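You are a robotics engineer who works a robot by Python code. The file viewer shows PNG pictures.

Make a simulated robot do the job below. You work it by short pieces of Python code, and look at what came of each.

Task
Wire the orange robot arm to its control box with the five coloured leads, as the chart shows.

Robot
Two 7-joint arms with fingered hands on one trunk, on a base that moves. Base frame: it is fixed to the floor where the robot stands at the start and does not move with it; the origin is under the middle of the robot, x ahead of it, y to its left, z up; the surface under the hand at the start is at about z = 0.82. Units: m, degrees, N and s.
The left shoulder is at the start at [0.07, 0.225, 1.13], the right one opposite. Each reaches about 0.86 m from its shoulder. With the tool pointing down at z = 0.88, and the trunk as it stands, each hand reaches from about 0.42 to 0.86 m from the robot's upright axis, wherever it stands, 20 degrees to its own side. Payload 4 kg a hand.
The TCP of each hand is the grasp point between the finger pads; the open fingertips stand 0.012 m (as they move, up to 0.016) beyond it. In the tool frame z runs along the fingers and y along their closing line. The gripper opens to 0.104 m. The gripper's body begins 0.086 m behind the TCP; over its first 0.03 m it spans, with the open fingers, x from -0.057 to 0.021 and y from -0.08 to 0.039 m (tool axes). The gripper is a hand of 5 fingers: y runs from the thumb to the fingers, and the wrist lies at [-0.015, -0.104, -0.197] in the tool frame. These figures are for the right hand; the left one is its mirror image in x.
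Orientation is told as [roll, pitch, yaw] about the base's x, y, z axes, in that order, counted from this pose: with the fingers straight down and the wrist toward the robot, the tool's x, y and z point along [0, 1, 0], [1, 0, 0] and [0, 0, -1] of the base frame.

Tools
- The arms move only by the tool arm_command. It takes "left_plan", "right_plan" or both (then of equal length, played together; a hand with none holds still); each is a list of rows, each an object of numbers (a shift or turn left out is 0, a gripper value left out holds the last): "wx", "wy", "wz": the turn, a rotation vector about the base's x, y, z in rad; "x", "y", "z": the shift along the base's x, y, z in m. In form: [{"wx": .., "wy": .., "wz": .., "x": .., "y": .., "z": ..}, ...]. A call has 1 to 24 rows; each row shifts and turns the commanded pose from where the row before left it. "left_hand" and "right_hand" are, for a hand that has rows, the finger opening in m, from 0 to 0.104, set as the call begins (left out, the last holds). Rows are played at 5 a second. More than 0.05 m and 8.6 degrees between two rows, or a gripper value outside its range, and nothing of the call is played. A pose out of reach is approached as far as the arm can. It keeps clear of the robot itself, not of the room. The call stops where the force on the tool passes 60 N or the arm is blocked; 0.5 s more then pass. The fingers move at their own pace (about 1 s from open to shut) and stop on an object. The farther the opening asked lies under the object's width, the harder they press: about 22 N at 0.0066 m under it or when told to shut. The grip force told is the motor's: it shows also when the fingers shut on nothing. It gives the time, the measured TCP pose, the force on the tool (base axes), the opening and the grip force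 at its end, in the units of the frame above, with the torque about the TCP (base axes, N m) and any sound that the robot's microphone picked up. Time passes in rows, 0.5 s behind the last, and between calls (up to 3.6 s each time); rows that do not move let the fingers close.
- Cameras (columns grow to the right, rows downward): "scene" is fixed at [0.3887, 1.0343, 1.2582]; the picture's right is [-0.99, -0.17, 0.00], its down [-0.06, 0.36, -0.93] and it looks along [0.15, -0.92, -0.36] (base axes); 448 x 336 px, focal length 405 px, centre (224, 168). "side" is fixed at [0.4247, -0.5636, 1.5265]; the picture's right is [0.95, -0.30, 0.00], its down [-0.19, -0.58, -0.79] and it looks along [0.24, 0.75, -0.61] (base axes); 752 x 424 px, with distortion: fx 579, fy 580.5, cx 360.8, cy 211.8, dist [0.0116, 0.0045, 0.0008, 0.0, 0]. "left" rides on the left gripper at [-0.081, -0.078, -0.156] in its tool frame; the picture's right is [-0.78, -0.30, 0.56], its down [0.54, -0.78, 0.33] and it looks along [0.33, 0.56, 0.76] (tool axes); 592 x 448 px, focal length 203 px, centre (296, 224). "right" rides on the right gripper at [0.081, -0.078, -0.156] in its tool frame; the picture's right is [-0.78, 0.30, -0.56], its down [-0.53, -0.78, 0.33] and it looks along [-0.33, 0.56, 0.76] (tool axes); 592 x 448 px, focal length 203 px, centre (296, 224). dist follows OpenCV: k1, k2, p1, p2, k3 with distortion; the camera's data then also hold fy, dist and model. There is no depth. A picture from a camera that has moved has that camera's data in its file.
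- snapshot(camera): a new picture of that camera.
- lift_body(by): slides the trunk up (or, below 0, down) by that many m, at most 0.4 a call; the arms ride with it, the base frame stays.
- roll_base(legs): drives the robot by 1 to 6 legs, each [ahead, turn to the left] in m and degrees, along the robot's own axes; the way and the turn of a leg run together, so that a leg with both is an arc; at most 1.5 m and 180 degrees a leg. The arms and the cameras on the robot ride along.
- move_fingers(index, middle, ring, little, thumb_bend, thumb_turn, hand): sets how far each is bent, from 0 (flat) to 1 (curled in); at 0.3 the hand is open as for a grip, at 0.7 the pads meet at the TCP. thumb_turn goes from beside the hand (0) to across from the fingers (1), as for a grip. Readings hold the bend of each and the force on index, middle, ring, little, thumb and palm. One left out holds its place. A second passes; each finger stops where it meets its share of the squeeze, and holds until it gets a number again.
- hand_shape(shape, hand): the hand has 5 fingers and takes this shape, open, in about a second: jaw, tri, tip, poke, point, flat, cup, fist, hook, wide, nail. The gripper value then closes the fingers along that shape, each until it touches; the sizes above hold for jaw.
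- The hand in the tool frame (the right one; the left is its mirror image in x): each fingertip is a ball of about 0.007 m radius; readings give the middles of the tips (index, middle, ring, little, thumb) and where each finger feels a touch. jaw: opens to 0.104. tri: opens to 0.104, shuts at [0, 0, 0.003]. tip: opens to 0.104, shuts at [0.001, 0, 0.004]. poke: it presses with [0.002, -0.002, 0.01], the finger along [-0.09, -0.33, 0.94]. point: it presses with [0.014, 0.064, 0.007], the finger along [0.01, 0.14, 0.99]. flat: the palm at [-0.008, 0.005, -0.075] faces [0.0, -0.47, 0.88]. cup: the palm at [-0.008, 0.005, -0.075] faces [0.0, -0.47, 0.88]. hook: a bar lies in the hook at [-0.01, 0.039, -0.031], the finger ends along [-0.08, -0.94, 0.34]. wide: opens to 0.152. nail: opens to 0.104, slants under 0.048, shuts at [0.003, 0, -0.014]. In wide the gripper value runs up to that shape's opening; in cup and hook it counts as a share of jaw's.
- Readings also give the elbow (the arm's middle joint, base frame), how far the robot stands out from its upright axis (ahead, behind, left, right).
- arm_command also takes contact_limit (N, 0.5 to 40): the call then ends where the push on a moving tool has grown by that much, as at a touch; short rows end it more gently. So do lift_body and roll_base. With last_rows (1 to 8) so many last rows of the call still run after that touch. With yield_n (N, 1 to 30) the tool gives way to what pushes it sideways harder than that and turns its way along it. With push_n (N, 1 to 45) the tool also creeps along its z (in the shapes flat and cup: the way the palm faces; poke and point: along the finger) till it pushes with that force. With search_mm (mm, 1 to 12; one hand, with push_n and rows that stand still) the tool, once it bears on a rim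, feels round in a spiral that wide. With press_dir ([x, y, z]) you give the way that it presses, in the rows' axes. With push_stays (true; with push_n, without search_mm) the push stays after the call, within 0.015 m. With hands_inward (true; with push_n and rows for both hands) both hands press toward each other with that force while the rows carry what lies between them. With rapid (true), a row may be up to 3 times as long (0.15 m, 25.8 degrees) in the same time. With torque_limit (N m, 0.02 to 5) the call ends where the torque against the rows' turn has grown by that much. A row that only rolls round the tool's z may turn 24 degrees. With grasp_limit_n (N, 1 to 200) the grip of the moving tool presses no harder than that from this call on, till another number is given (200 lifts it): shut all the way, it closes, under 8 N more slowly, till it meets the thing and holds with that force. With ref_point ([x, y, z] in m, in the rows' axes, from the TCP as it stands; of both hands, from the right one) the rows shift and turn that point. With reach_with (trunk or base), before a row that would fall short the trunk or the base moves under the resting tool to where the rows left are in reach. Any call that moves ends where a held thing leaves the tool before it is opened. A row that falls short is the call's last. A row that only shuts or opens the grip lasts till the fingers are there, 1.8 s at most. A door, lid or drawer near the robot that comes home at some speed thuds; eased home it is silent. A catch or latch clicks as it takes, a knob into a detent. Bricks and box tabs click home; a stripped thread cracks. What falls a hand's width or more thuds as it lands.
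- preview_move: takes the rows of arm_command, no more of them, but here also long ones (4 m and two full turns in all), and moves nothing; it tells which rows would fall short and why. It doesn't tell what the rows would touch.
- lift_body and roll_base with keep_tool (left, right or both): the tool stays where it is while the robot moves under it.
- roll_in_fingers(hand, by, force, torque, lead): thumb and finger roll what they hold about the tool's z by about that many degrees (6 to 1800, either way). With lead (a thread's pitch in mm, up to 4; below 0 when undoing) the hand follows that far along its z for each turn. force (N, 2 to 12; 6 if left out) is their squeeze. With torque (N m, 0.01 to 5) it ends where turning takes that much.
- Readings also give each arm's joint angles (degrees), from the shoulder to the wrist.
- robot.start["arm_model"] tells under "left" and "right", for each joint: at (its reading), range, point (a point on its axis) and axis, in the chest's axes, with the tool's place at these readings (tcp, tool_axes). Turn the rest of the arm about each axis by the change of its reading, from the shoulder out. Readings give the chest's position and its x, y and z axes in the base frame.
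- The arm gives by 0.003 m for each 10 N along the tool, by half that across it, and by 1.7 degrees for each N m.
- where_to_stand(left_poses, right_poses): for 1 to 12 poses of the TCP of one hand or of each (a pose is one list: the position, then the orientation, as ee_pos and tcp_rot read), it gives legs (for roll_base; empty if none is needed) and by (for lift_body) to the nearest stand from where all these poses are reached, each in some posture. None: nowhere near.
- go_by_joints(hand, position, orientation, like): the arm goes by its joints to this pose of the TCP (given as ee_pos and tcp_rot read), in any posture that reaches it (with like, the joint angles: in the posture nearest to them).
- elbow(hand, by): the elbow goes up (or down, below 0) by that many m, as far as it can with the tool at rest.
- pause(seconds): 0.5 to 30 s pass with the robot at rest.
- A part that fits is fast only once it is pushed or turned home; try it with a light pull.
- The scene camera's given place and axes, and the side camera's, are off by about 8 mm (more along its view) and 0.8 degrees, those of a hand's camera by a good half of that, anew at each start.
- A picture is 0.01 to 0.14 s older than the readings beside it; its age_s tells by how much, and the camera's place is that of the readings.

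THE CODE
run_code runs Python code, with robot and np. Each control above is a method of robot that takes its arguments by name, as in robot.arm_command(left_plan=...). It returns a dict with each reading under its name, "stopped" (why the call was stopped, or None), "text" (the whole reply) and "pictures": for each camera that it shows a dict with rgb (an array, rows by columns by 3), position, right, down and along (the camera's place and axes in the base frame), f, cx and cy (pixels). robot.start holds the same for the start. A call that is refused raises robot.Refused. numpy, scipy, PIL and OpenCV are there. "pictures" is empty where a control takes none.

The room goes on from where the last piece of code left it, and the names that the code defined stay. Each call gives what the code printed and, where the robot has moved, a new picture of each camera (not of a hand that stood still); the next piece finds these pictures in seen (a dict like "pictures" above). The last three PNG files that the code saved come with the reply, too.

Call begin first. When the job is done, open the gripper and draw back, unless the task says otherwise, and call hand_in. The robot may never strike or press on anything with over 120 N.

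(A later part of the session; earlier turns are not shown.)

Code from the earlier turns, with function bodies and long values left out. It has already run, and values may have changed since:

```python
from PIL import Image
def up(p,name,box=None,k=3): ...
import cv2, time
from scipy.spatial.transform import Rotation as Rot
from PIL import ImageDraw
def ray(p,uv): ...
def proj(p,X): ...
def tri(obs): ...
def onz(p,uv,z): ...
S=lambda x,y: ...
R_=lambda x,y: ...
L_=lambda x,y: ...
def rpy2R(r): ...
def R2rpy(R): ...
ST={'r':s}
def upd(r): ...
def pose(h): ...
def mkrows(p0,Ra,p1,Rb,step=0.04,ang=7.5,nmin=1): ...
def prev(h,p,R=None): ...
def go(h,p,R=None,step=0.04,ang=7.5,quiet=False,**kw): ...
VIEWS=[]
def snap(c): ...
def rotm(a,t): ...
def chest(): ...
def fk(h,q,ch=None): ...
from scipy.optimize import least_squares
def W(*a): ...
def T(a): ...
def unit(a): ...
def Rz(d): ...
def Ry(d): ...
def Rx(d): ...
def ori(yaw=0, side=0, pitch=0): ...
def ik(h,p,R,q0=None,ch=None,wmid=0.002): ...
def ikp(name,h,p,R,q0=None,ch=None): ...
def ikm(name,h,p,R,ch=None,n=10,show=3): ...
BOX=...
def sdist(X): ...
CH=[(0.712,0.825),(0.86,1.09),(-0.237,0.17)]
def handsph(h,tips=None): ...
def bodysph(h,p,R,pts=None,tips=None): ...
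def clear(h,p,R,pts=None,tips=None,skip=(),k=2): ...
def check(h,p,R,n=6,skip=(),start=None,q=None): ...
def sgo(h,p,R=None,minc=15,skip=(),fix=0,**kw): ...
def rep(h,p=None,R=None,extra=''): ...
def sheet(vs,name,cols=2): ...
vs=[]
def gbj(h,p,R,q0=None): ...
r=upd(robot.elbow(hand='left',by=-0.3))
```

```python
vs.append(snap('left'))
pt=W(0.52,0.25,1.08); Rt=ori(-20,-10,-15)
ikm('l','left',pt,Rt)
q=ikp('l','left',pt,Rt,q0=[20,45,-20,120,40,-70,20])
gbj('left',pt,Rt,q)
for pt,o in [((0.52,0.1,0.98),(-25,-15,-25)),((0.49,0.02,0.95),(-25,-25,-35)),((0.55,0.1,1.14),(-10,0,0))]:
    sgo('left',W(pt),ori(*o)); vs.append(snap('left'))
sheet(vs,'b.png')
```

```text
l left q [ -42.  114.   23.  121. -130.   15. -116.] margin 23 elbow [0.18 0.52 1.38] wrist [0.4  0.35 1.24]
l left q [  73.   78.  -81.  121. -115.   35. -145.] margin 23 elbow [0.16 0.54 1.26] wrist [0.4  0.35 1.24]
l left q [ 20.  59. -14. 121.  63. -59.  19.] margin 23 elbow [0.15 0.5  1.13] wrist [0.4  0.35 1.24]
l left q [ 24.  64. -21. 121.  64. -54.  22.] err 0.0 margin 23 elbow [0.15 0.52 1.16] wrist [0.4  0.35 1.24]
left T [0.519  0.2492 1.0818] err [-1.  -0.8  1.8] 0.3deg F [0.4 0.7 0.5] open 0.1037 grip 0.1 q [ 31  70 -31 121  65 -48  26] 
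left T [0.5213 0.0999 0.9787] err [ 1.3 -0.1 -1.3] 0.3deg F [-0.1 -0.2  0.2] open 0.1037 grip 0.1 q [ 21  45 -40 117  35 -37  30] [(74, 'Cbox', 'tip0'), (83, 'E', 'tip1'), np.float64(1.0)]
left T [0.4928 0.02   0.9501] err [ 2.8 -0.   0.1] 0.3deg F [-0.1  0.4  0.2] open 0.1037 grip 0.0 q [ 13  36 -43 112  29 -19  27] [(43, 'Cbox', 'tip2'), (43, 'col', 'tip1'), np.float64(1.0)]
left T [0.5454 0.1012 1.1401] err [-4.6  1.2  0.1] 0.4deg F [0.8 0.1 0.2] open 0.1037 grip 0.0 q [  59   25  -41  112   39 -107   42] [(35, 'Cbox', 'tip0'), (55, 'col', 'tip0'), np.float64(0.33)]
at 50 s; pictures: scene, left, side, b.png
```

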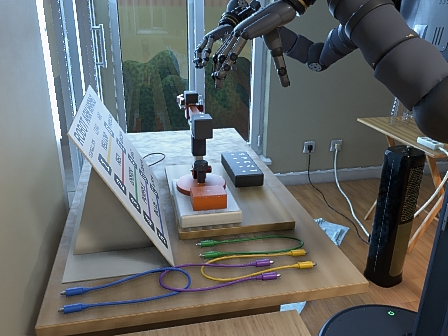

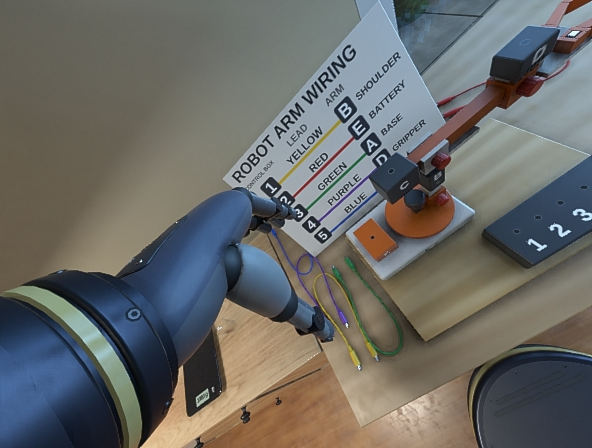

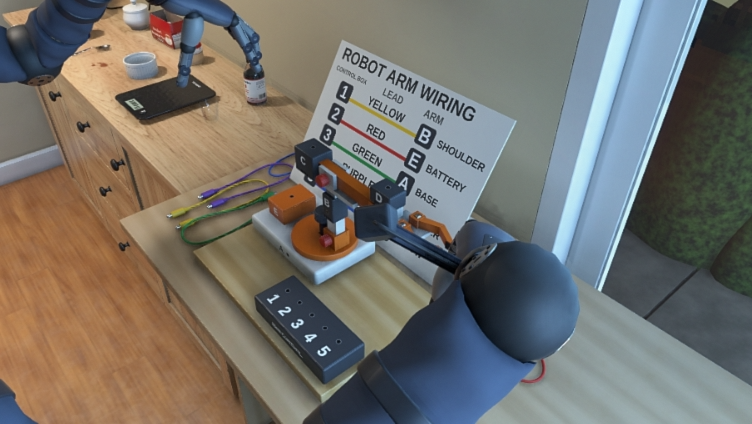

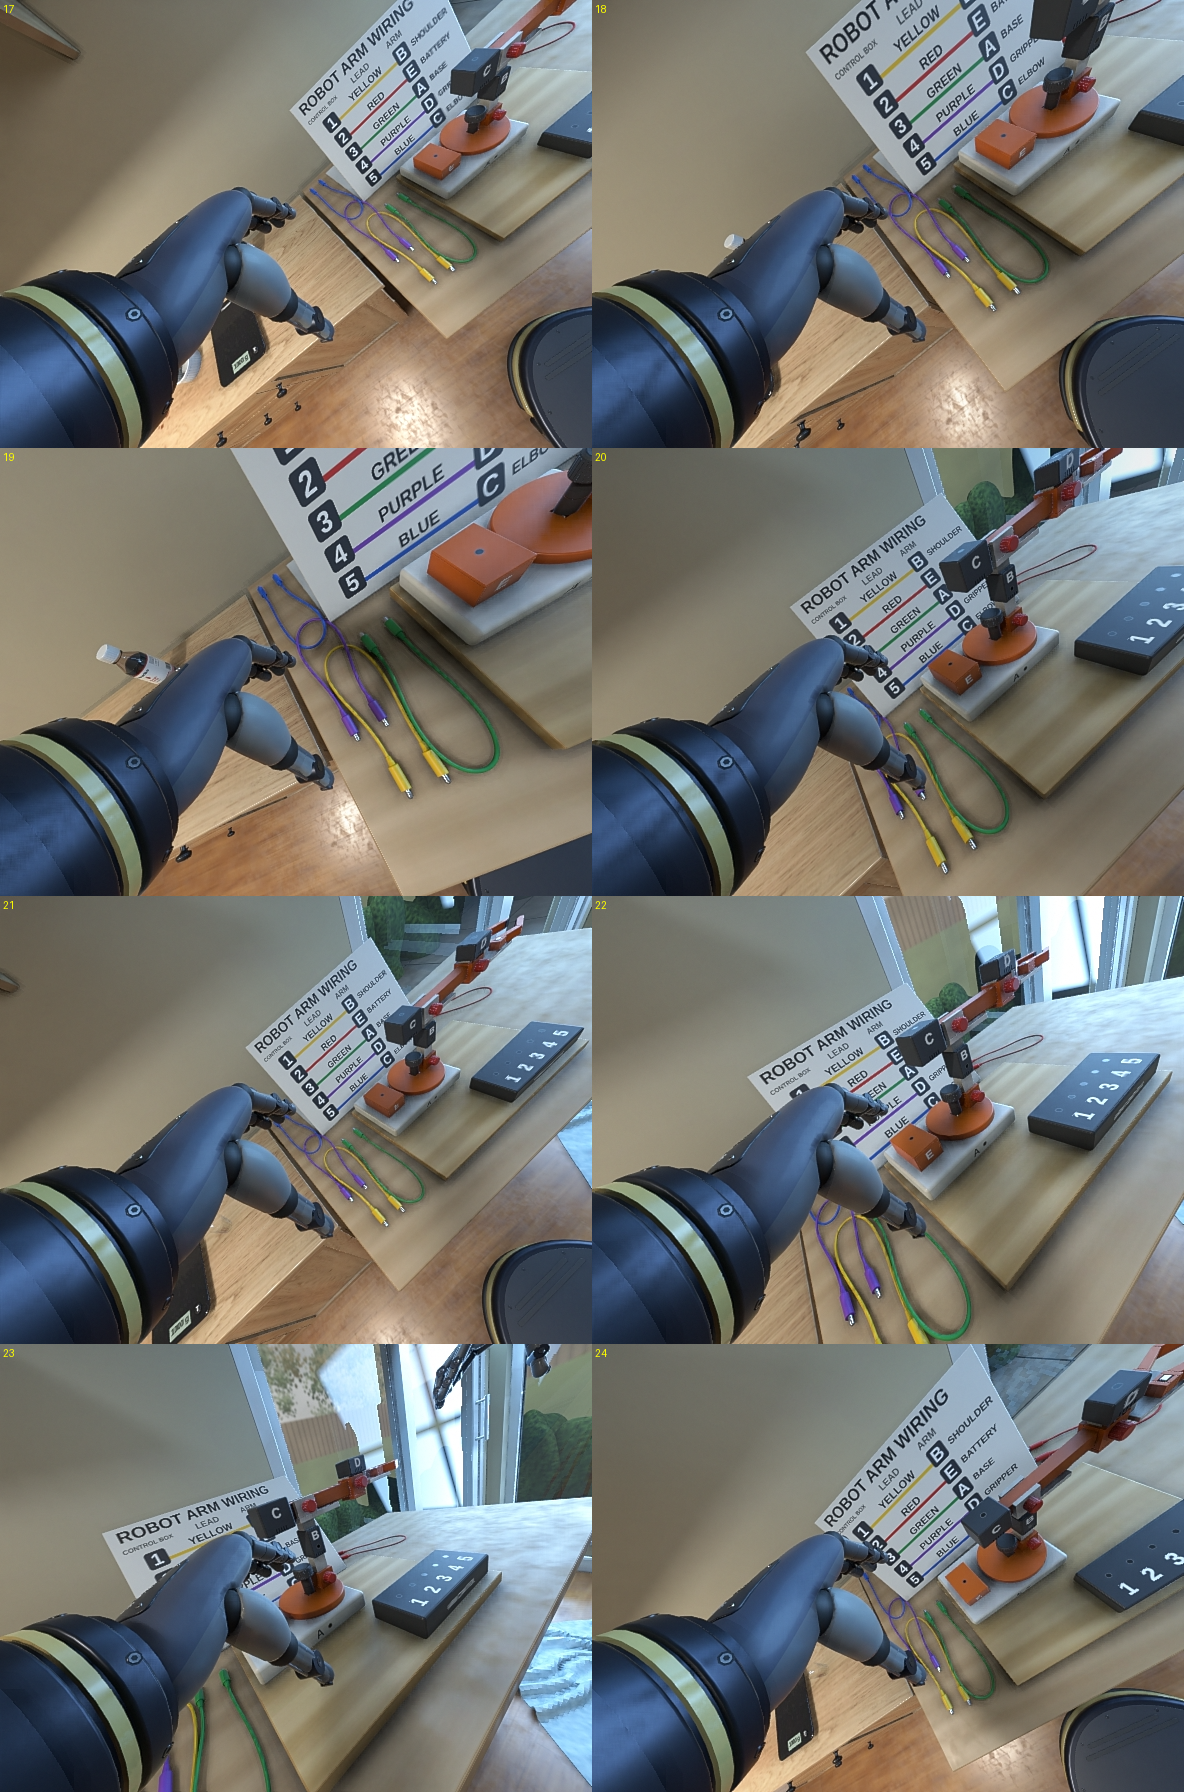

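```python
V=VIEWS
TL,e1=tri([(V[3],(341,40)),(V[11],(210,44)),(V[10],(202,42)),(V[17],(290,103)),(V[21],(247,152))])
TR,e2=tri([(V[3],(517,121)),(V[13],(352,148)),(V[21],(371,42)),(V[16],(328,118))])
BL,e3=tri([(V[3],(290,177)),(V[11],(137,157)),(V[10],(112,174)),(V[17],(362,200)),(V[21],(319,238))])
BR,e4=tri([(V[3],(435,288)),(V[15],(149,160)),(V[1],(236,242))])
print(T(TL),e1,T(TR),e2,T(BL),e3,T(BR),e4)
def rect(v,O,ex,ey,w,hh,res,gray=False,interp=cv2.INTER_CUBIC):
    # O centre; ex right, ey down
    nx=int(round(w/res));ny=int(round(hh/res))
    a=(np.arange(nx)-(nx-1)/2)*res;b=(np.arange(ny)-(ny-1)/2)*res
    X=O+a[None,:,None]*ex+b[:,None,None]*ey
    uv=(proj(v,X)-0.5).astype(np.float32)
    uv[((X-v['position'])@v['along'])<0.01]=-100
    im=v['rgb']
    if gray: im=cv2.cvtColor(im,cv2.COLOR_RGB2GRAY).astype(np.float32)
    return cv2.remap(im,uv[...,0],uv[...,1],interp)
ex=unit(TR-TL+BR-BL); ey=unit(BL-TL+BR-TR); ey=unit(ey-ex*(ex@ey)); Oc=(TL+TR+BL+BR)/4
sheet([Image.fromarray(rect(V[i],Oc,ex,ey,0.42,0.32,0.001)) for i in (1,2,3,4,8,10,12,13,17,18,21,24)],'a.png',3)
U=W(1,0,0);Vv=W(0,1,0);Z=np.array([0,0,1.])
sheet([Image.fromarray(rect(V[i],W(0.487,-0.186,0.882),-Vv,-U,0.21,0.1,0.0005)) for i in (1,3,4,6,7,8,9,10,11,12,13,16,20,21,22,24)],'b.png',3)
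```

```text
[0.8427 0.185  1.0931] [5.3, 3.5, 2.9, 2.6, 5.1] [ 0.8581 -0.2307  1.09  ] [5.2, 2.6, 5.8, 1.9] [0.7053 0.189  0.8326] [3.4, 1.4, 0.8, 1.2, 0.3] [ 0.7128 -0.2307  0.8304] [2.7, 3.1, 0.4]
at 50 s; pictures: a.png, b.png
```

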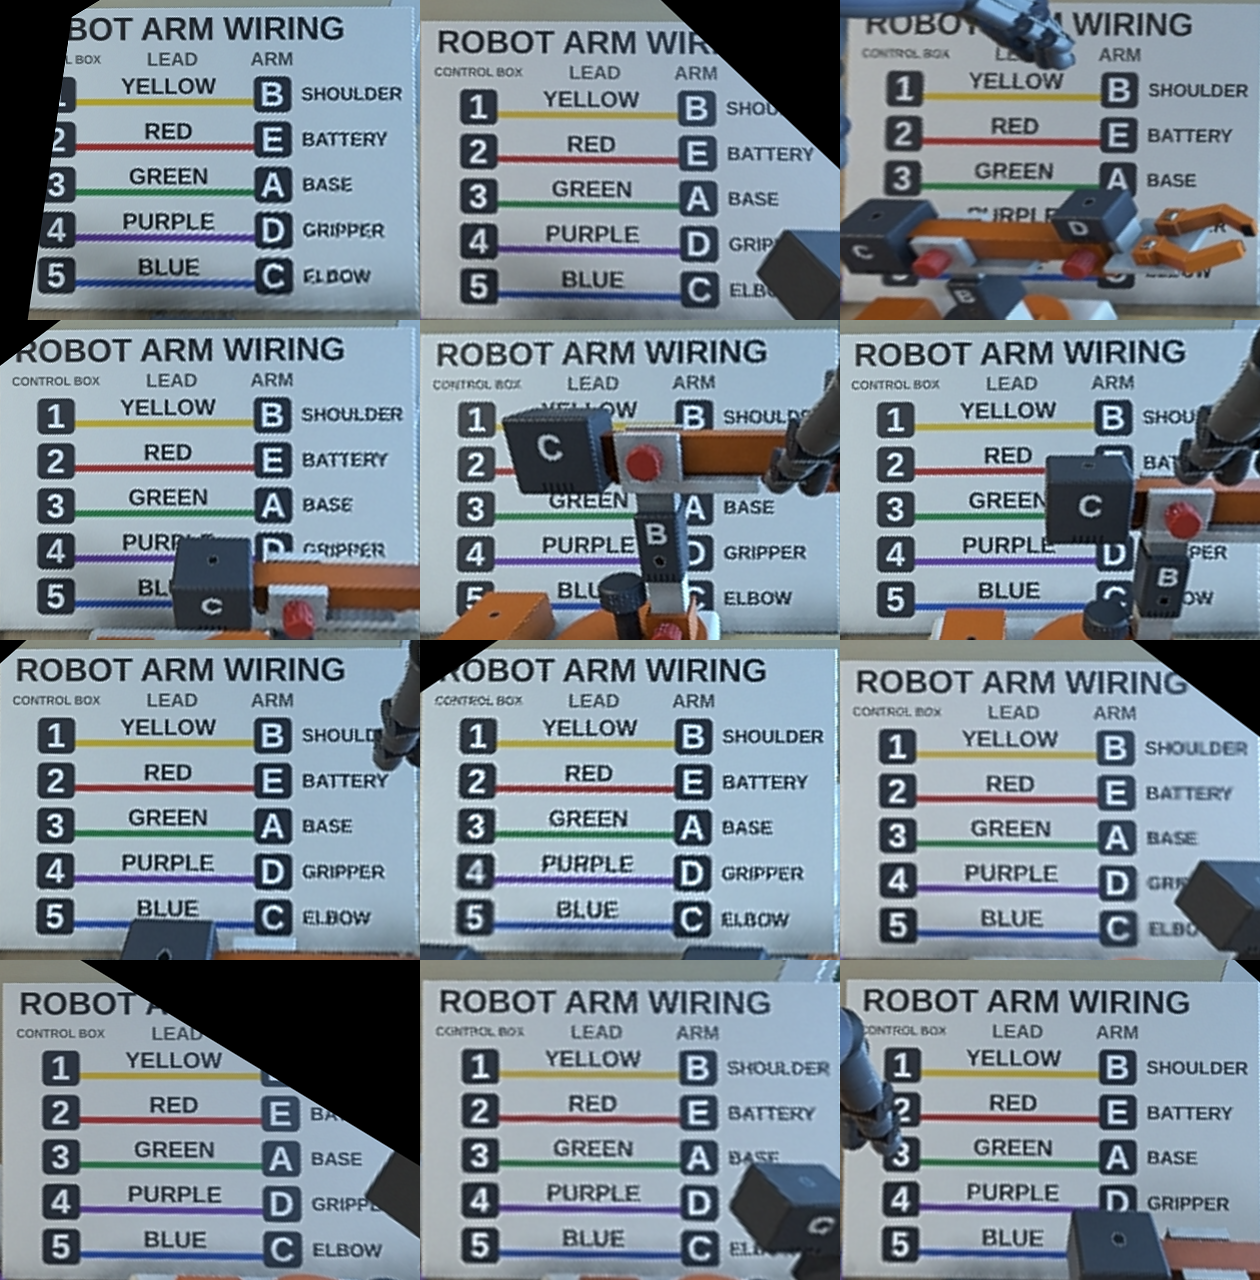

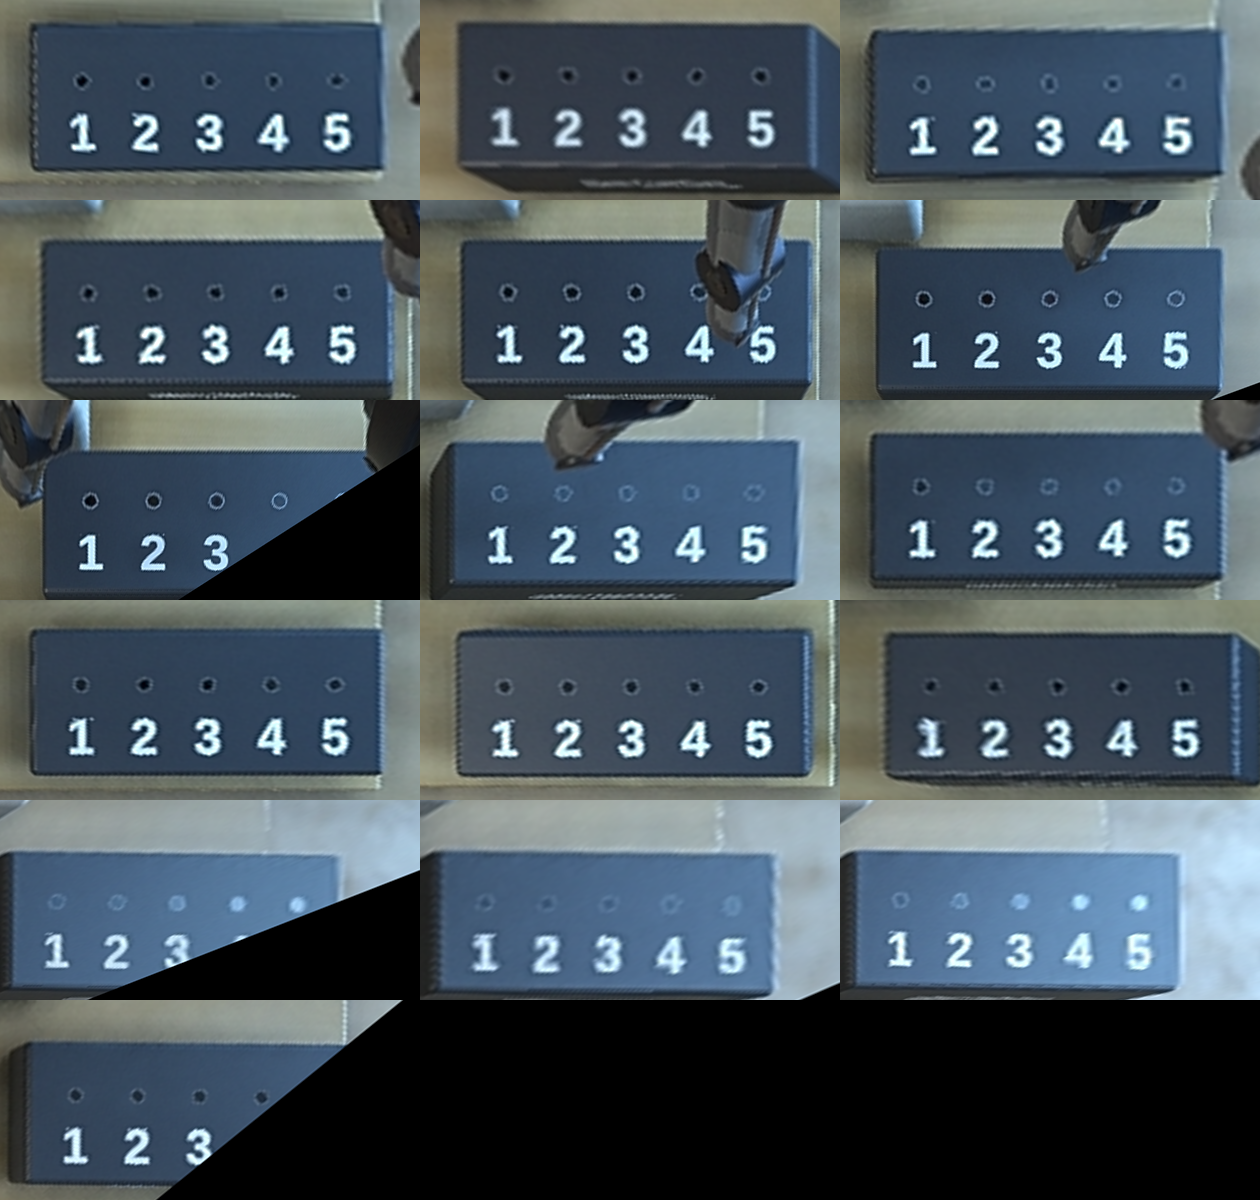

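```python
LM={}
def addlm(n,O,a,b,w,hh,ref,res):
    LM[n]=dict(X=np.array(O),ex=a,ey=b,w=w,h=hh,res=res,t=rect(V[ref],O,a,b,w,hh,res,True))
for i in range(5):
    addlm('n%d'%i,Oc+ex*(-0.152)+ey*(-0.065+0.0453*i),ex,ey,0.05,0.044,13 if i<3 else 12,0.001)
    addlm('l%d'%i,Oc+ex*(0.063)+ey*(-0.065+0.0453*i),ex,ey,0.05,0.044,13,0.001)
    addlm('w%d'%i,Oc+ex*(-0.04)+ey*(-0.07+0.0453*i),ex,ey,0.07,0.03,1,0.001)
    addlm('r%d'%i,Oc+ex*(0.122)+ey*(-0.065+0.0453*i),ex,ey,0.06,0.024,13,0.001)
    addlm('d%d'%i,W(0.487-0.0255,-0.186+0.063-0.0315*i,0.882),-Vv,-U,0.028,0.026,8,0.0005)
for i,x in enumerate((-0.15,-0.06,0.02,0.1)): addlm('t%d'%i,Oc+ex*x+ey*(-0.128),ex,ey,0.07,0.036,4 if i else 12,0.001)
XC,e=tri([(V[8],(226,143)),(V[10],(262,198)),(V[20],(384,114)),(V[23],(276,168))]); print(T(XC),e)
XB,e=tri([(V[8],(244,198)),(V[10],(272,241)),(V[20],(418,129)),(V[23],(315,191))]); print(T(XB),e)
XE,e=tri([(V[8],(135,203)),(V[10],(161,239)),(V[20],(377,230)),(V[22],(338,258))]); print(T(XE),e)
XA,e=tri([(V[8],(147,252)),(V[10],(181,285)),(V[20],(425,230)),(V[23],(320,290))]); print(T(XA),e)
XD,e=tri([(V[9],(442,203)),(V[23],(355,121)),(V[22],(417,70)),(V[3],(379,198))]); print(T(XD),e)
for n,X,ref in(('C',XC,8),('B',XB,8),('E',XE,8),('A',XA,9),('D',XD,9)): addlm(n,X,-Vv,-Z,0.02,0.02,ref,0.0005)
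def match(v,L,srch):
    d=v['position']-L['X']; nrm=np.cross(L['ey'],L['ex']); c=d@nrm/np.linalg.norm(d)
    if c<0.3 or (L['X']-v['position'])@v['along']<0.03: return None
    uv=proj(v,L['X']); H,Wd=v['rgb'].shape[:2]
    if not(8<uv[0]<Wd-8 and 8<uv[1]<H-8): return None
    im=rect(v,L['X'],L['ex'],L['ey'],L['w']+2*srch,L['h']+2*srch,L['res'],True)
    sg=0.0008/L['res']
    m=cv2.matchTemplate(cv2.GaussianBlur(im,(0,0),sg),cv2.GaussianBlur(L['t'],(0,0),sg),cv2.TM_CCOEFF_NORMED)
    j,i=np.unravel_index(m.argmax(),m.shape)
    if m[j,i]<0.88 or not(0<i<m.shape[1]-1 and 0<j<m.shape[0]-1): return None
    di=0.5*(m[j,i-1]-m[j,i+1])/(m[j,i-1]-2*m[j,i]+m[j,i+1]); dj=0.5*(m[j-1,i]-m[j+1,i])/(m[j-1,i]-2*m[j,i]+m[j+1,i])
    X=L['X']+L['ex']*(i+di-(m.shape[1]-1)/2)*L['res']+L['ey']*(j+dj-(m.shape[0]-1)/2)*L['res']
    return proj(v,X)
KEYS=('position','right','down','along')
for v in V: v['raw']={k:np.array(v[k]) for k in KEYS}
CAL={c:np.zeros(6) for c in('left','right','side','scene')}
def corr(v,c,extra=None):
    r=v['raw']; Rm=np.array([r['right'],r['down'],r['along']]).T
    if extra is not None: c=c+extra
    R2=Rm@Rot.from_rotvec(c[3:]).as_matrix()
    return dict(position=r['position']+Rm@c[:3],right=R2[:,0],down=R2[:,1],along=R2[:,2])
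def ba(ids,srch,perview=False):
    names=list(LM); obs={}
    for i in ids:
        o=[(k,match(V[i],LM[n],srch)) for k,n in enumerate(names)]; o=[x for x in o if x[1] is not None]
        if o: obs[i]=(np.array([x[0] for x in o]),np.array([x[1] for x in o]))
    cams=['left','right','side']; X0=np.array([LM[n]['X'] for n in names]); oi=list(obs)
    def res(x,det=False):
        X=x[18:18+3*len(names)].reshape(-1,3); out=[]; ex_=x[18+3*len(names):].reshape(-1,6)
        for j,i in enumerate(oi):
            k,uv=obs[i]; v=dict(V[i]); c=cams.index(v['cam']); v.update(corr(v,x[6*c:6*c+6],ex_[j] if perview else None)); out.append((proj(v,X[k])-uv).ravel())
        if det: return out,ex_
        return np.concatenate(out+[x[:18]*10,(X-X0).ravel()*1]+([(ex_/np.array([.0007]*3+[.002]*3)).ravel()*0.2] if perview else []))
    x0=np.r_[np.concatenate([CAL[c] for c in cams]),X0.ravel(),np.zeros(6*len(oi) if perview else 0)]
    o=least_squares(res,x0,loss='soft_l1',f_scale=0.5,x_scale=0.001,max_nfev=25)
    for j,c in enumerate(cams): CAL[c]=o.x[6*j:6*j+6]; print(c,(CAL[c][:3]*1000).round(2),np.degrees(CAL[c][3:]).round(2))
    for j,n in enumerate(names): LM[n]['X']=o.x[18+3*j:21+3*j]
    out,ex_=res(o.x,True)
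    print({i:(len(r)//2,round(float(np.sqrt((r**2).mean())),2)) for i,r in zip(oi,out)})
    for v in V: v.update(corr(v,CAL[v['cam']]))
    if perview:
        print('per-view std',(ex_[:,:3].std(0)*1000).round(2),np.degrees(ex_[:,3:].std(0)).round(3))
        for j,i in enumerate(oi): V[i].update(corr(V[i],CAL[V[i]['cam']],ex_[j]))
    return obs
ids=list(range(1,len(V)))
o=ba(ids,0.018); o=ba(ids,0.006)
```

```text
[ 0.5899 -0.0368  1.0281] [2.5, 2.8, 3.4, 3.0]
[ 0.5924 -0.0875  0.976 ] [3.3, 2.1, 3.3, 2.7]
[0.5736 0.0405 0.8926] [1.8, 0.8, 0.7, 1.4]
[ 0.5459 -0.0165  0.8565] [2.1, 0.8, 2.1, 1.4]
[ 0.5989 -0.213   1.0527] [9.2, 3.6, 8.9, 7.0]
left [-3.07 -5.14 -3.61] [-0.44 -0.2  -0.53]
right [2.89 2.23 6.69] [-0.25 -0.43  0.11]
side [3.   0.61 1.98] [-0.5  -0.32  0.07]
{1: (24, 0.17), 2: (22, 0.23), 3: (19, 0.06), 4: (24, 0.14), 5: (19, 0.1), 6: (20, 0.34), 7: (17, 0.37), 8: (22, 0.26), 9: (15, 0.58), 10: (24, 0.46), 11: (25, 0.35), 12: (29, 0.2), 13: (28, 0.43), 14: (9, 0.28), 15: (4, 0.5), 16: (20, 0.38), 17: (23, 0.67), 18: (19, 0.56), 19: (7, 0.56), 20: (22, 0.3), 21: (28, 0.16), 22: (18, 0.25), 23: (12, 0.44), 24: (23, 0.11)}
left [-3.08 -4.96 -3.66] [-0.43 -0.2  -0.53]
right [2.85 2.35 6.59] [-0.24 -0.44  0.1 ]
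side [3.82 0.89 1.7 ] [-0.49 -0.37  0.06]
{1: (24, 0.17), 2: (22, 0.24), 3: (19, 0.05), 4: (24, 0.14), 5: (19, 0.11), 6: (20, 0.34), 7: (17, 0.37), 8: (22, 0.25), 9: (15, 0.59), 10: (24, 0.48), 11: (25, 0.35), 12: (29, 0.2), 13: (28, 0.46), 14: (10, 0.37), 15: (4, 0.52), 16: (20, 0.34), 17: (23, 0.67), 18: (19, 0.56), 19: (7, 0.53), 20: (22, 0.31), 21: (28, 0.17), 22: (19, 0.26), 23: (13, 0.49), 24: (23, 0.11)}
at 50 s; pictures: none, as the robot has not moved
```

```python
o=ba(ids,0.005,True)
for n in('d0','d1','d2','d3','d4','A','B','C','D','E','n0','n4','l0','l4'): print(n,T(LM[n]['X']))
for v in V:
    if 'tool' in v:
        tp,tR=v['tool']; r=v['raw']
        Rr=np.array([r['right'],r['down'],r['along']]).T; Rc=np.array([v['right'],v['down'],v['along']]).T
        print(v['id'],v['cam'],(tR.T@(r['position']-tp)*1000).round(1),(tR.T@(v['position']-tp)*1000).round(1),np.degrees(Rot.from_matrix(tR.T@Rr).as_rotvec()).round(2),np.degrees(Rot.from_matrix(tR.T@Rc).as_rotvec()).round(2))
```

```text
left [-1.73 -2.95 -3.25] [-0.24 -0.3  -0.52]
right [1.46 2.77 6.48] [-0.27 -0.36  0.15]
side [0.23 2.21 2.52] [-0.44 -0.2  -0.  ]
{1: (24, 0.03), 2: (22, 0.03), 3: (19, 0.02), 4: (24, 0.02), 5: (19, 0.03), 6: (20, 0.04), 7: (17, 0.04), 8: (22, 0.03), 9: (15, 0.03), 10: (24, 0.02), 11: (25, 0.02), 12: (29, 0.03), 13: (28, 0.03), 14: (10, 0.02), 15: (4, 0.02), 16: (20, 0.03), 17: (23, 0.05), 18: (19, 0.04), 19: (7, 0.03), 20: (22, 0.03), 21: (28, 0.03), 22: (19, 0.04), 23: (13, 0.03), 24: (23, 0.03)}
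per-view std [0.41 0.31 0.5 ] [0.054 0.04  0.05 ]
d0 [ 0.4677 -0.1248  0.8739]
d1 [ 0.4677 -0.1569  0.874 ]
d2 [ 0.4677 -0.1889  0.874 ]
d3 [ 0.4677 -0.2209  0.874 ]
d4 [ 0.4677 -0.2529  0.8739]
A [ 0.5497 -0.0157  0.8509]
B [ 0.5987 -0.0897  0.97  ]
C [ 0.5948 -0.0395  1.0232]
D [ 0.5997 -0.2107  1.0458]
E [0.5795 0.0402 0.8865]
n0 [0.8104 0.1306 1.0106]
n4 [0.7202 0.1258 0.8538]
l0 [ 0.8145 -0.0874  1.011 ]
l4 [ 0.7252 -0.0906  0.8565]
1 right [  81.2  -76.9 -155.6] [  76.   -75.  -150.3] [-38.63  38.41 143.57] [-38.26  38.03 143.91]
2 left [ -80.2  -79.2 -154.9] [ -81.2  -77.8 -158.9] [ -38.65  -38.55 -143.58] [ -39.03  -38.59 -144.1 ]
4 right [  80.8  -76.2 -154.6] [  76.   -74.6 -149.2] [-38.7   38.29 143.52] [-38.32  37.86 143.88]
5 right [  80.8  -76.5 -156.3] [  76.   -74.7 -151.3] [-38.7   38.31 143.81] [-38.26  37.92 144.1 ]
6 right [  79.3  -78.  -155.5] [  74.7  -75.9 -151.1] [-38.54  38.5  143.58] [-38.13  38.2  143.91]
7 right [  80.3  -77.6 -156.8] [  76.2  -75.4 -151.3] [-38.71  38.54 143.46] [-38.26  38.14 143.85]
8 right [  81.5  -77.3 -156. ] [  76.3  -75.5 -151.2] [-38.68  38.44 143.66] [-38.26  38.1  143.99]
9 right [  80.9  -76.1 -155.9] [  76.1  -74.4 -150.2] [-38.68  38.64 143.42] [-38.4   38.13 143.91]
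10 right [  81.   -77.6 -154.6] [  76.8  -75.6 -150. ] [-38.64  38.37 143.54] [-38.21  38.07 143.92]
11 right [  80.1  -77.2 -156.1] [  75.4  -75.4 -150.3] [-38.49  38.58 143.65] [-38.11  38.11 143.99]
12 right [  81.1  -76.5 -155.8] [  76.2  -74.6 -150.5] [-38.53  38.5  143.7 ] [-38.17  38.09 143.94]
13 right [  80.6  -77.8 -155.2] [  75.   -75.7 -150.7] [-38.62  38.73 143.66] [-38.24  38.44 143.89]
14 right [  80.2  -76.7 -156. ] [  75.3  -75.3 -151.4] [-38.65  38.57 143.58] [-38.15  38.14 143.97]
15 right [  82.4  -76.7 -156.3] [  77.7  -74.3 -151.6] [-38.62  38.4  143.64] [-38.24  38.13 144.02]
16 right [  81.3  -75.7 -156.1] [  77.   -73.9 -151. ] [-38.79  38.38 143.71] [-38.31  37.99 143.98]
17 left [ -81.2  -78.7 -155.1] [ -83.6  -78.2 -160.4] [ -38.6   -38.65 -143.53] [ -38.93  -38.59 -144.05]
18 left [ -80.4  -78.3 -153.6] [ -80.9  -76.8 -158.2] [ -38.57  -38.43 -143.57] [ -38.97  -38.45 -144.22]
19 left [ -80.5  -78.7 -155. ] [ -82.3  -77.6 -159.3] [ -38.85  -38.49 -143.43] [ -39.17  -38.61 -143.99]
20 left [ -80.   -78.1 -154.4] [ -82.   -77.6 -159.4] [ -38.5   -38.46 -143.52] [ -38.97  -38.61 -144.03]
21 left [ -80.9  -77.4 -156.7] [ -82.   -76.2 -160.6] [ -38.48  -38.52 -143.72] [ -38.87  -38.6  -144.23]
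22 left [ -80.2  -77.9 -156. ] [ -81.4  -77.6 -160.7] [ -38.7   -38.51 -143.61] [ -39.03  -38.63 -144.08]
23 left [ -80.7  -78.6 -156.4] [ -81.8  -77.1 -160.1] [ -38.46  -38.53 -143.55] [ -38.95  -38.58 -144.1 ]
24 left [ -81.6  -77.8 -153.8] [ -82.6  -76.9 -158.2] [ -38.85  -38.54 -143.55] [ -39.17  -38.67 -144.1 ]
at 50 s; pictures: none, as the robot has not moved
```

```python
SO={str(i+1):dict(X=W(0.4937,-0.1248-0.032*i,0.874),n=Z) for i in range(5)}
def vi(i,x,y): return (V[i],(x,y))
SO['E']=dict(X=tri([(V[1],(255/4,170+365/4)),(V[2],(270+604/4,599/4)),(V[3],(170+365/3,110+259/3))])[0],n=Z)
SO['C']=dict(X=tri([(V[1],(488/4,170+299/4)),(V[2],(270+735/4,122/4)),(V[3],(170+429/3,110+111/3))])[0],n=Z)
SO['D']=dict(X=tri([(V[1],(1079/4,170+354/4)),(V[3],(170+654/3,110+232/3))])[0],n=Z)
SO['A']=dict(X=W(0.5497,-0.034,0.851),n=-U)
SO['B']=dict(X=W(0.5987,-0.0897,0.953),n=-U)
def axes(n): return (-Vv,-U) if n[2]>0.5 else (-Vv,-Z)
def bestviews(k,n=8,ids=None):
    S_=SO[k]; sc=[]
    for v in (V if ids is None else [V[i] for i in ids]):
        if v['cam']=='scene': continue
        d=v['position']-S_['X']; c=d@S_['n']/np.linalg.norm(d); dep=-d@v['along']; uv=proj(v,S_['X']); H,Wd=v['rgb'].shape[:2]
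        if c>0.3 and dep>0.03 and 8<uv[0]<Wd-8 and 8<uv[1]<H-8: sc.append((-v['f']/dep*c**0.5,v['id']))
    return [i for _,i in sorted(sc)[:n]]
def sockpic(keys,name):
    ims=[]
    for k in keys:
        a,b=axes(SO[k]['n']); bv=bestviews(k); print(k,T(SO[k]['X']),bv)
        for i in bv:
            im=Image.fromarray(rect(V[i],SO[k]['X'],a,b,0.03,0.03,0.0002)); d=ImageDraw.Draw(im); d.text((2,2),'%s v%d'%(k,i),fill=(255,255,0))
            for t in(0,130): d.line([(74.5,t),(74.5,t+20)],fill=(255,0,0)); d.line([(t,74.5),(t+20,74.5)],fill=(255,0,0))
            ims.append(im)
        ims+=[Image.new('RGB',(150,150))]*(8-len(bv))
    sheet(ims,name,8)
sockpic(['1','3','5','A','B','C','D','E'],'a.png')
```

```text
1 [ 0.4937 -0.1248  0.874 ] [9, 8, 10, 7, 24, 20, 12, 22]
3 [ 0.4937 -0.1888  0.874 ] [9, 8, 7, 24, 10, 12, 3, 20]
5 [ 0.4937 -0.2528  0.874 ] [14, 8, 7, 3, 6, 13, 12, 10]
A [ 0.5497 -0.034   0.851 ] [9, 8, 23, 10, 22, 20, 7, 3]
B [ 0.5987 -0.0897  0.953 ] [9, 8, 23, 10, 7, 22, 20, 18]
C [ 0.6151 -0.0389  1.0439] [1, 12, 24, 4, 13, 2, 11, 3]
D [ 0.6157 -0.2134  1.0636] [14, 13, 24, 12, 1, 3, 11, 4]
E [0.6152 0.0392 0.9034] [19, 1, 12, 4, 10, 18, 22, 20]
at 50 s; pictures: a.png
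```

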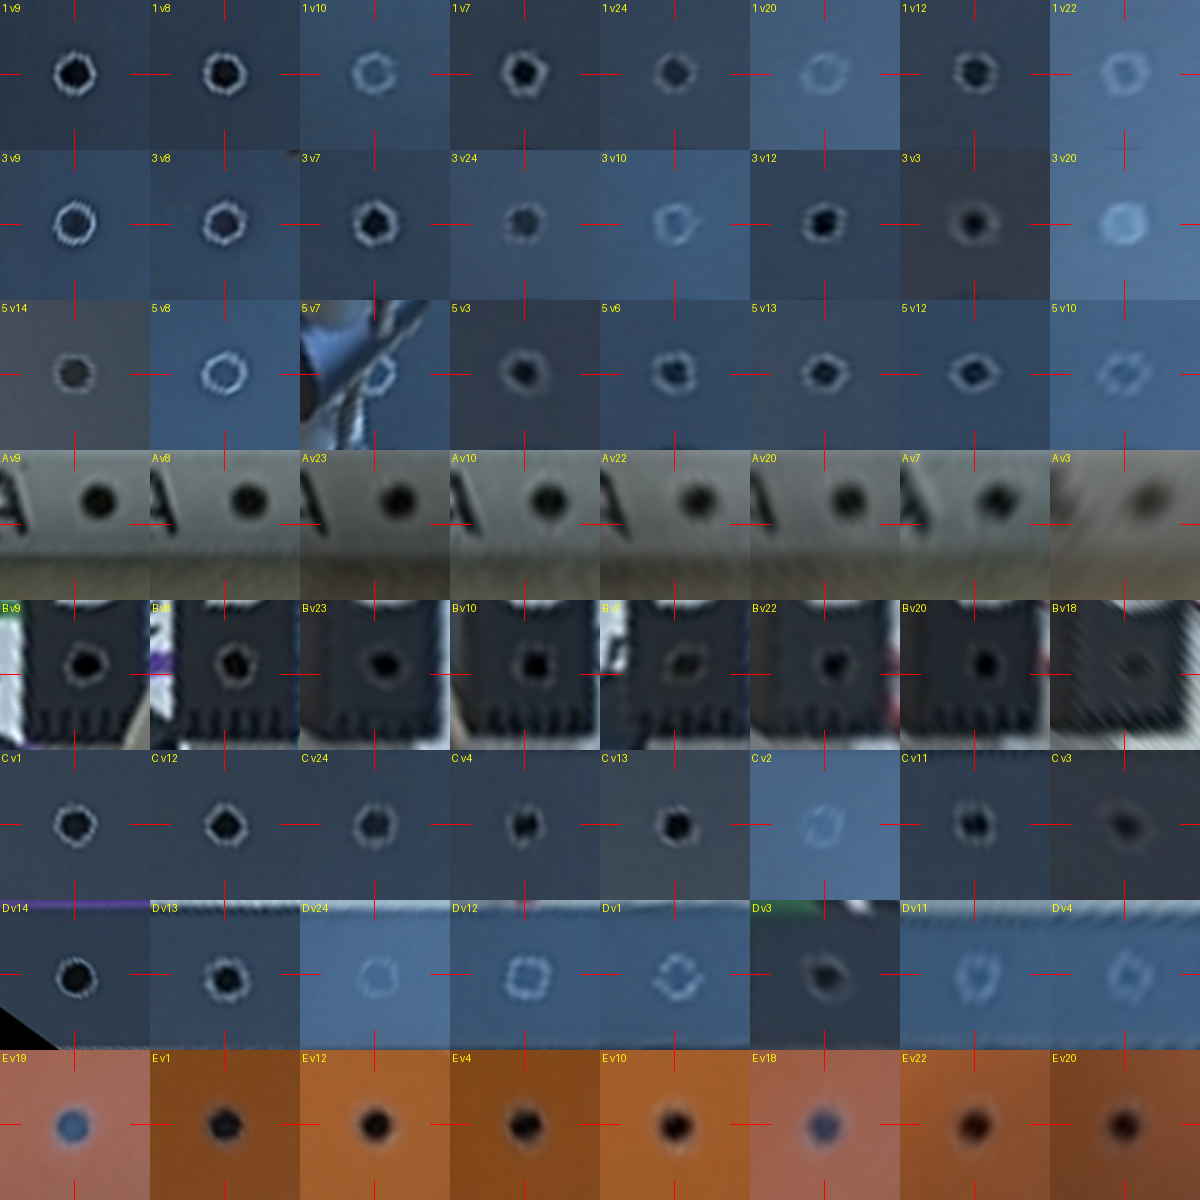

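```python
SO['A']['X']=SO['A']['X']-Vv*0.0048+Z*0.0046; SO['B']['X']=SO['B']['X']-Vv*0.0022+Z*0.002
def symc(v,X,a,b):
    im=rect(v,X,a,b,0.0162,0.0162,0.0002,True); t=im[10:-10,10:-10][::-1,::-1].copy()
    m=cv2.matchTemplate(im,t,cv2.TM_CCOEFF_NORMED); j,i=np.unravel_index(m.argmax(),m.shape)
    return X+a*(i-10)*0.0001+b*(j-10)*0.0001,m.max()
for it in range(2):
  for k in SO:
    a,b=axes(SO[k]['n']); ob=[]
    for i in bestviews(k,10):
        X,q=symc(V[i],SO[k]['X'],a,b)
        if q>0.85: ob.append((V[i],proj(V[i],X)))
    X,e=tri(ob); SO[k]['X']=X
    if it: print(k,T(X),e)
def top(v,c,w,hh,res,z,grid=0.01):
    im=Image.fromarray(rect(v,W(c[0],c[1],z),-Vv,-U,w,hh,res)); d=ImageDraw.Draw(im)
    for u in np.arange(np.ceil((c[0]-hh/2)/grid),(c[0]+hh/2)/grid)*grid:
        y=(c[0]+hh/2-u)/res-0.5; d.line([(0,y),(8,y)],fill=(255,255,255)); d.text((10,y-5),'%.0f'%(u*1000),fill=(255,255,255))
    for vv in np.arange(np.ceil((c[1]-w/2)/grid),(c[1]+w/2)/grid)*grid:
        x=(c[1]+w/2-vv)/res-0.5; d.line([(x,0),(x,8)],fill=(255,255,255)); d.text((x-9,10),'%.0f'%(vv*1000),fill=(255,255,255))
        for u in np.arange(np.ceil((c[0]-hh/2)/grid),(c[0]+hh/2)/grid)*grid:
            y=(c[0]+hh/2-u)/res-0.5; d.point([(x,y),(x+1,y),(x,y+1),(x+1,y+1)],fill=(0,255,255))
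    d.text((40,25),'v%d'%v['id'],fill=(255,255,0))
    return im
sheet([top(V[i],(0.5,0.215),0.11,0.14,0.00025,0.826) for i in (19,20,22,18,11,24)],'a.png',3)
sheet([top(V[i],(0.66,0.2),0.24,0.5,0.0005,0.823,0.02) for i in (19,18,11)],'b.png',3)
```

```text
1 [ 0.494  -0.1248  0.8741] [0.2, 0.1, 0.1, 0.0, 0.1, 0.0, 0.0, 0.0]
2 [ 0.494  -0.1568  0.8739] [0.0, 0.1, 0.1, 0.0, 0.2, 0.2, 0.1, 0.0]
3 [ 0.494  -0.1888  0.8739] [0.2, 0.0, 0.1, 0.0, 0.0, 0.1, 0.1, 0.1, 0.0]
4 [ 0.494  -0.2208  0.8739] [0.1, 0.1, 0.0, 0.1, 0.1, 0.1, 0.1]
5 [ 0.494  -0.2527  0.874 ] [0.0, 0.1, 0.1, 0.1, 0.1, 0.0, 0.0, 0.1]
E [0.6151 0.0391 0.9031] [0.2, 0.1, 0.0, 0.0, 0.1, 0.1, 0.0, 0.0, 0.0, 0.0]
C [ 0.6151 -0.039   1.0437] [0.1, 0.1, 0.1, 0.0, 0.2, 0.1, 0.1, 0.1, 0.1]
D [ 0.6149 -0.214   1.0639] [0.1, 0.2, 0.1, 0.0, 0.1, 0.0]
A [ 0.5497 -0.0388  0.8555] [0.0, 0.0, 0.0, 0.1, 0.1, 0.0, 0.0, 0.0, 0.1, 0.1]
B [ 0.5988 -0.0919  0.9549] [0.1, 0.1, 0.1, 0.1, 0.0, 0.0, 0.1, 0.2]
at 50 s; pictures: a.png, b.png
```

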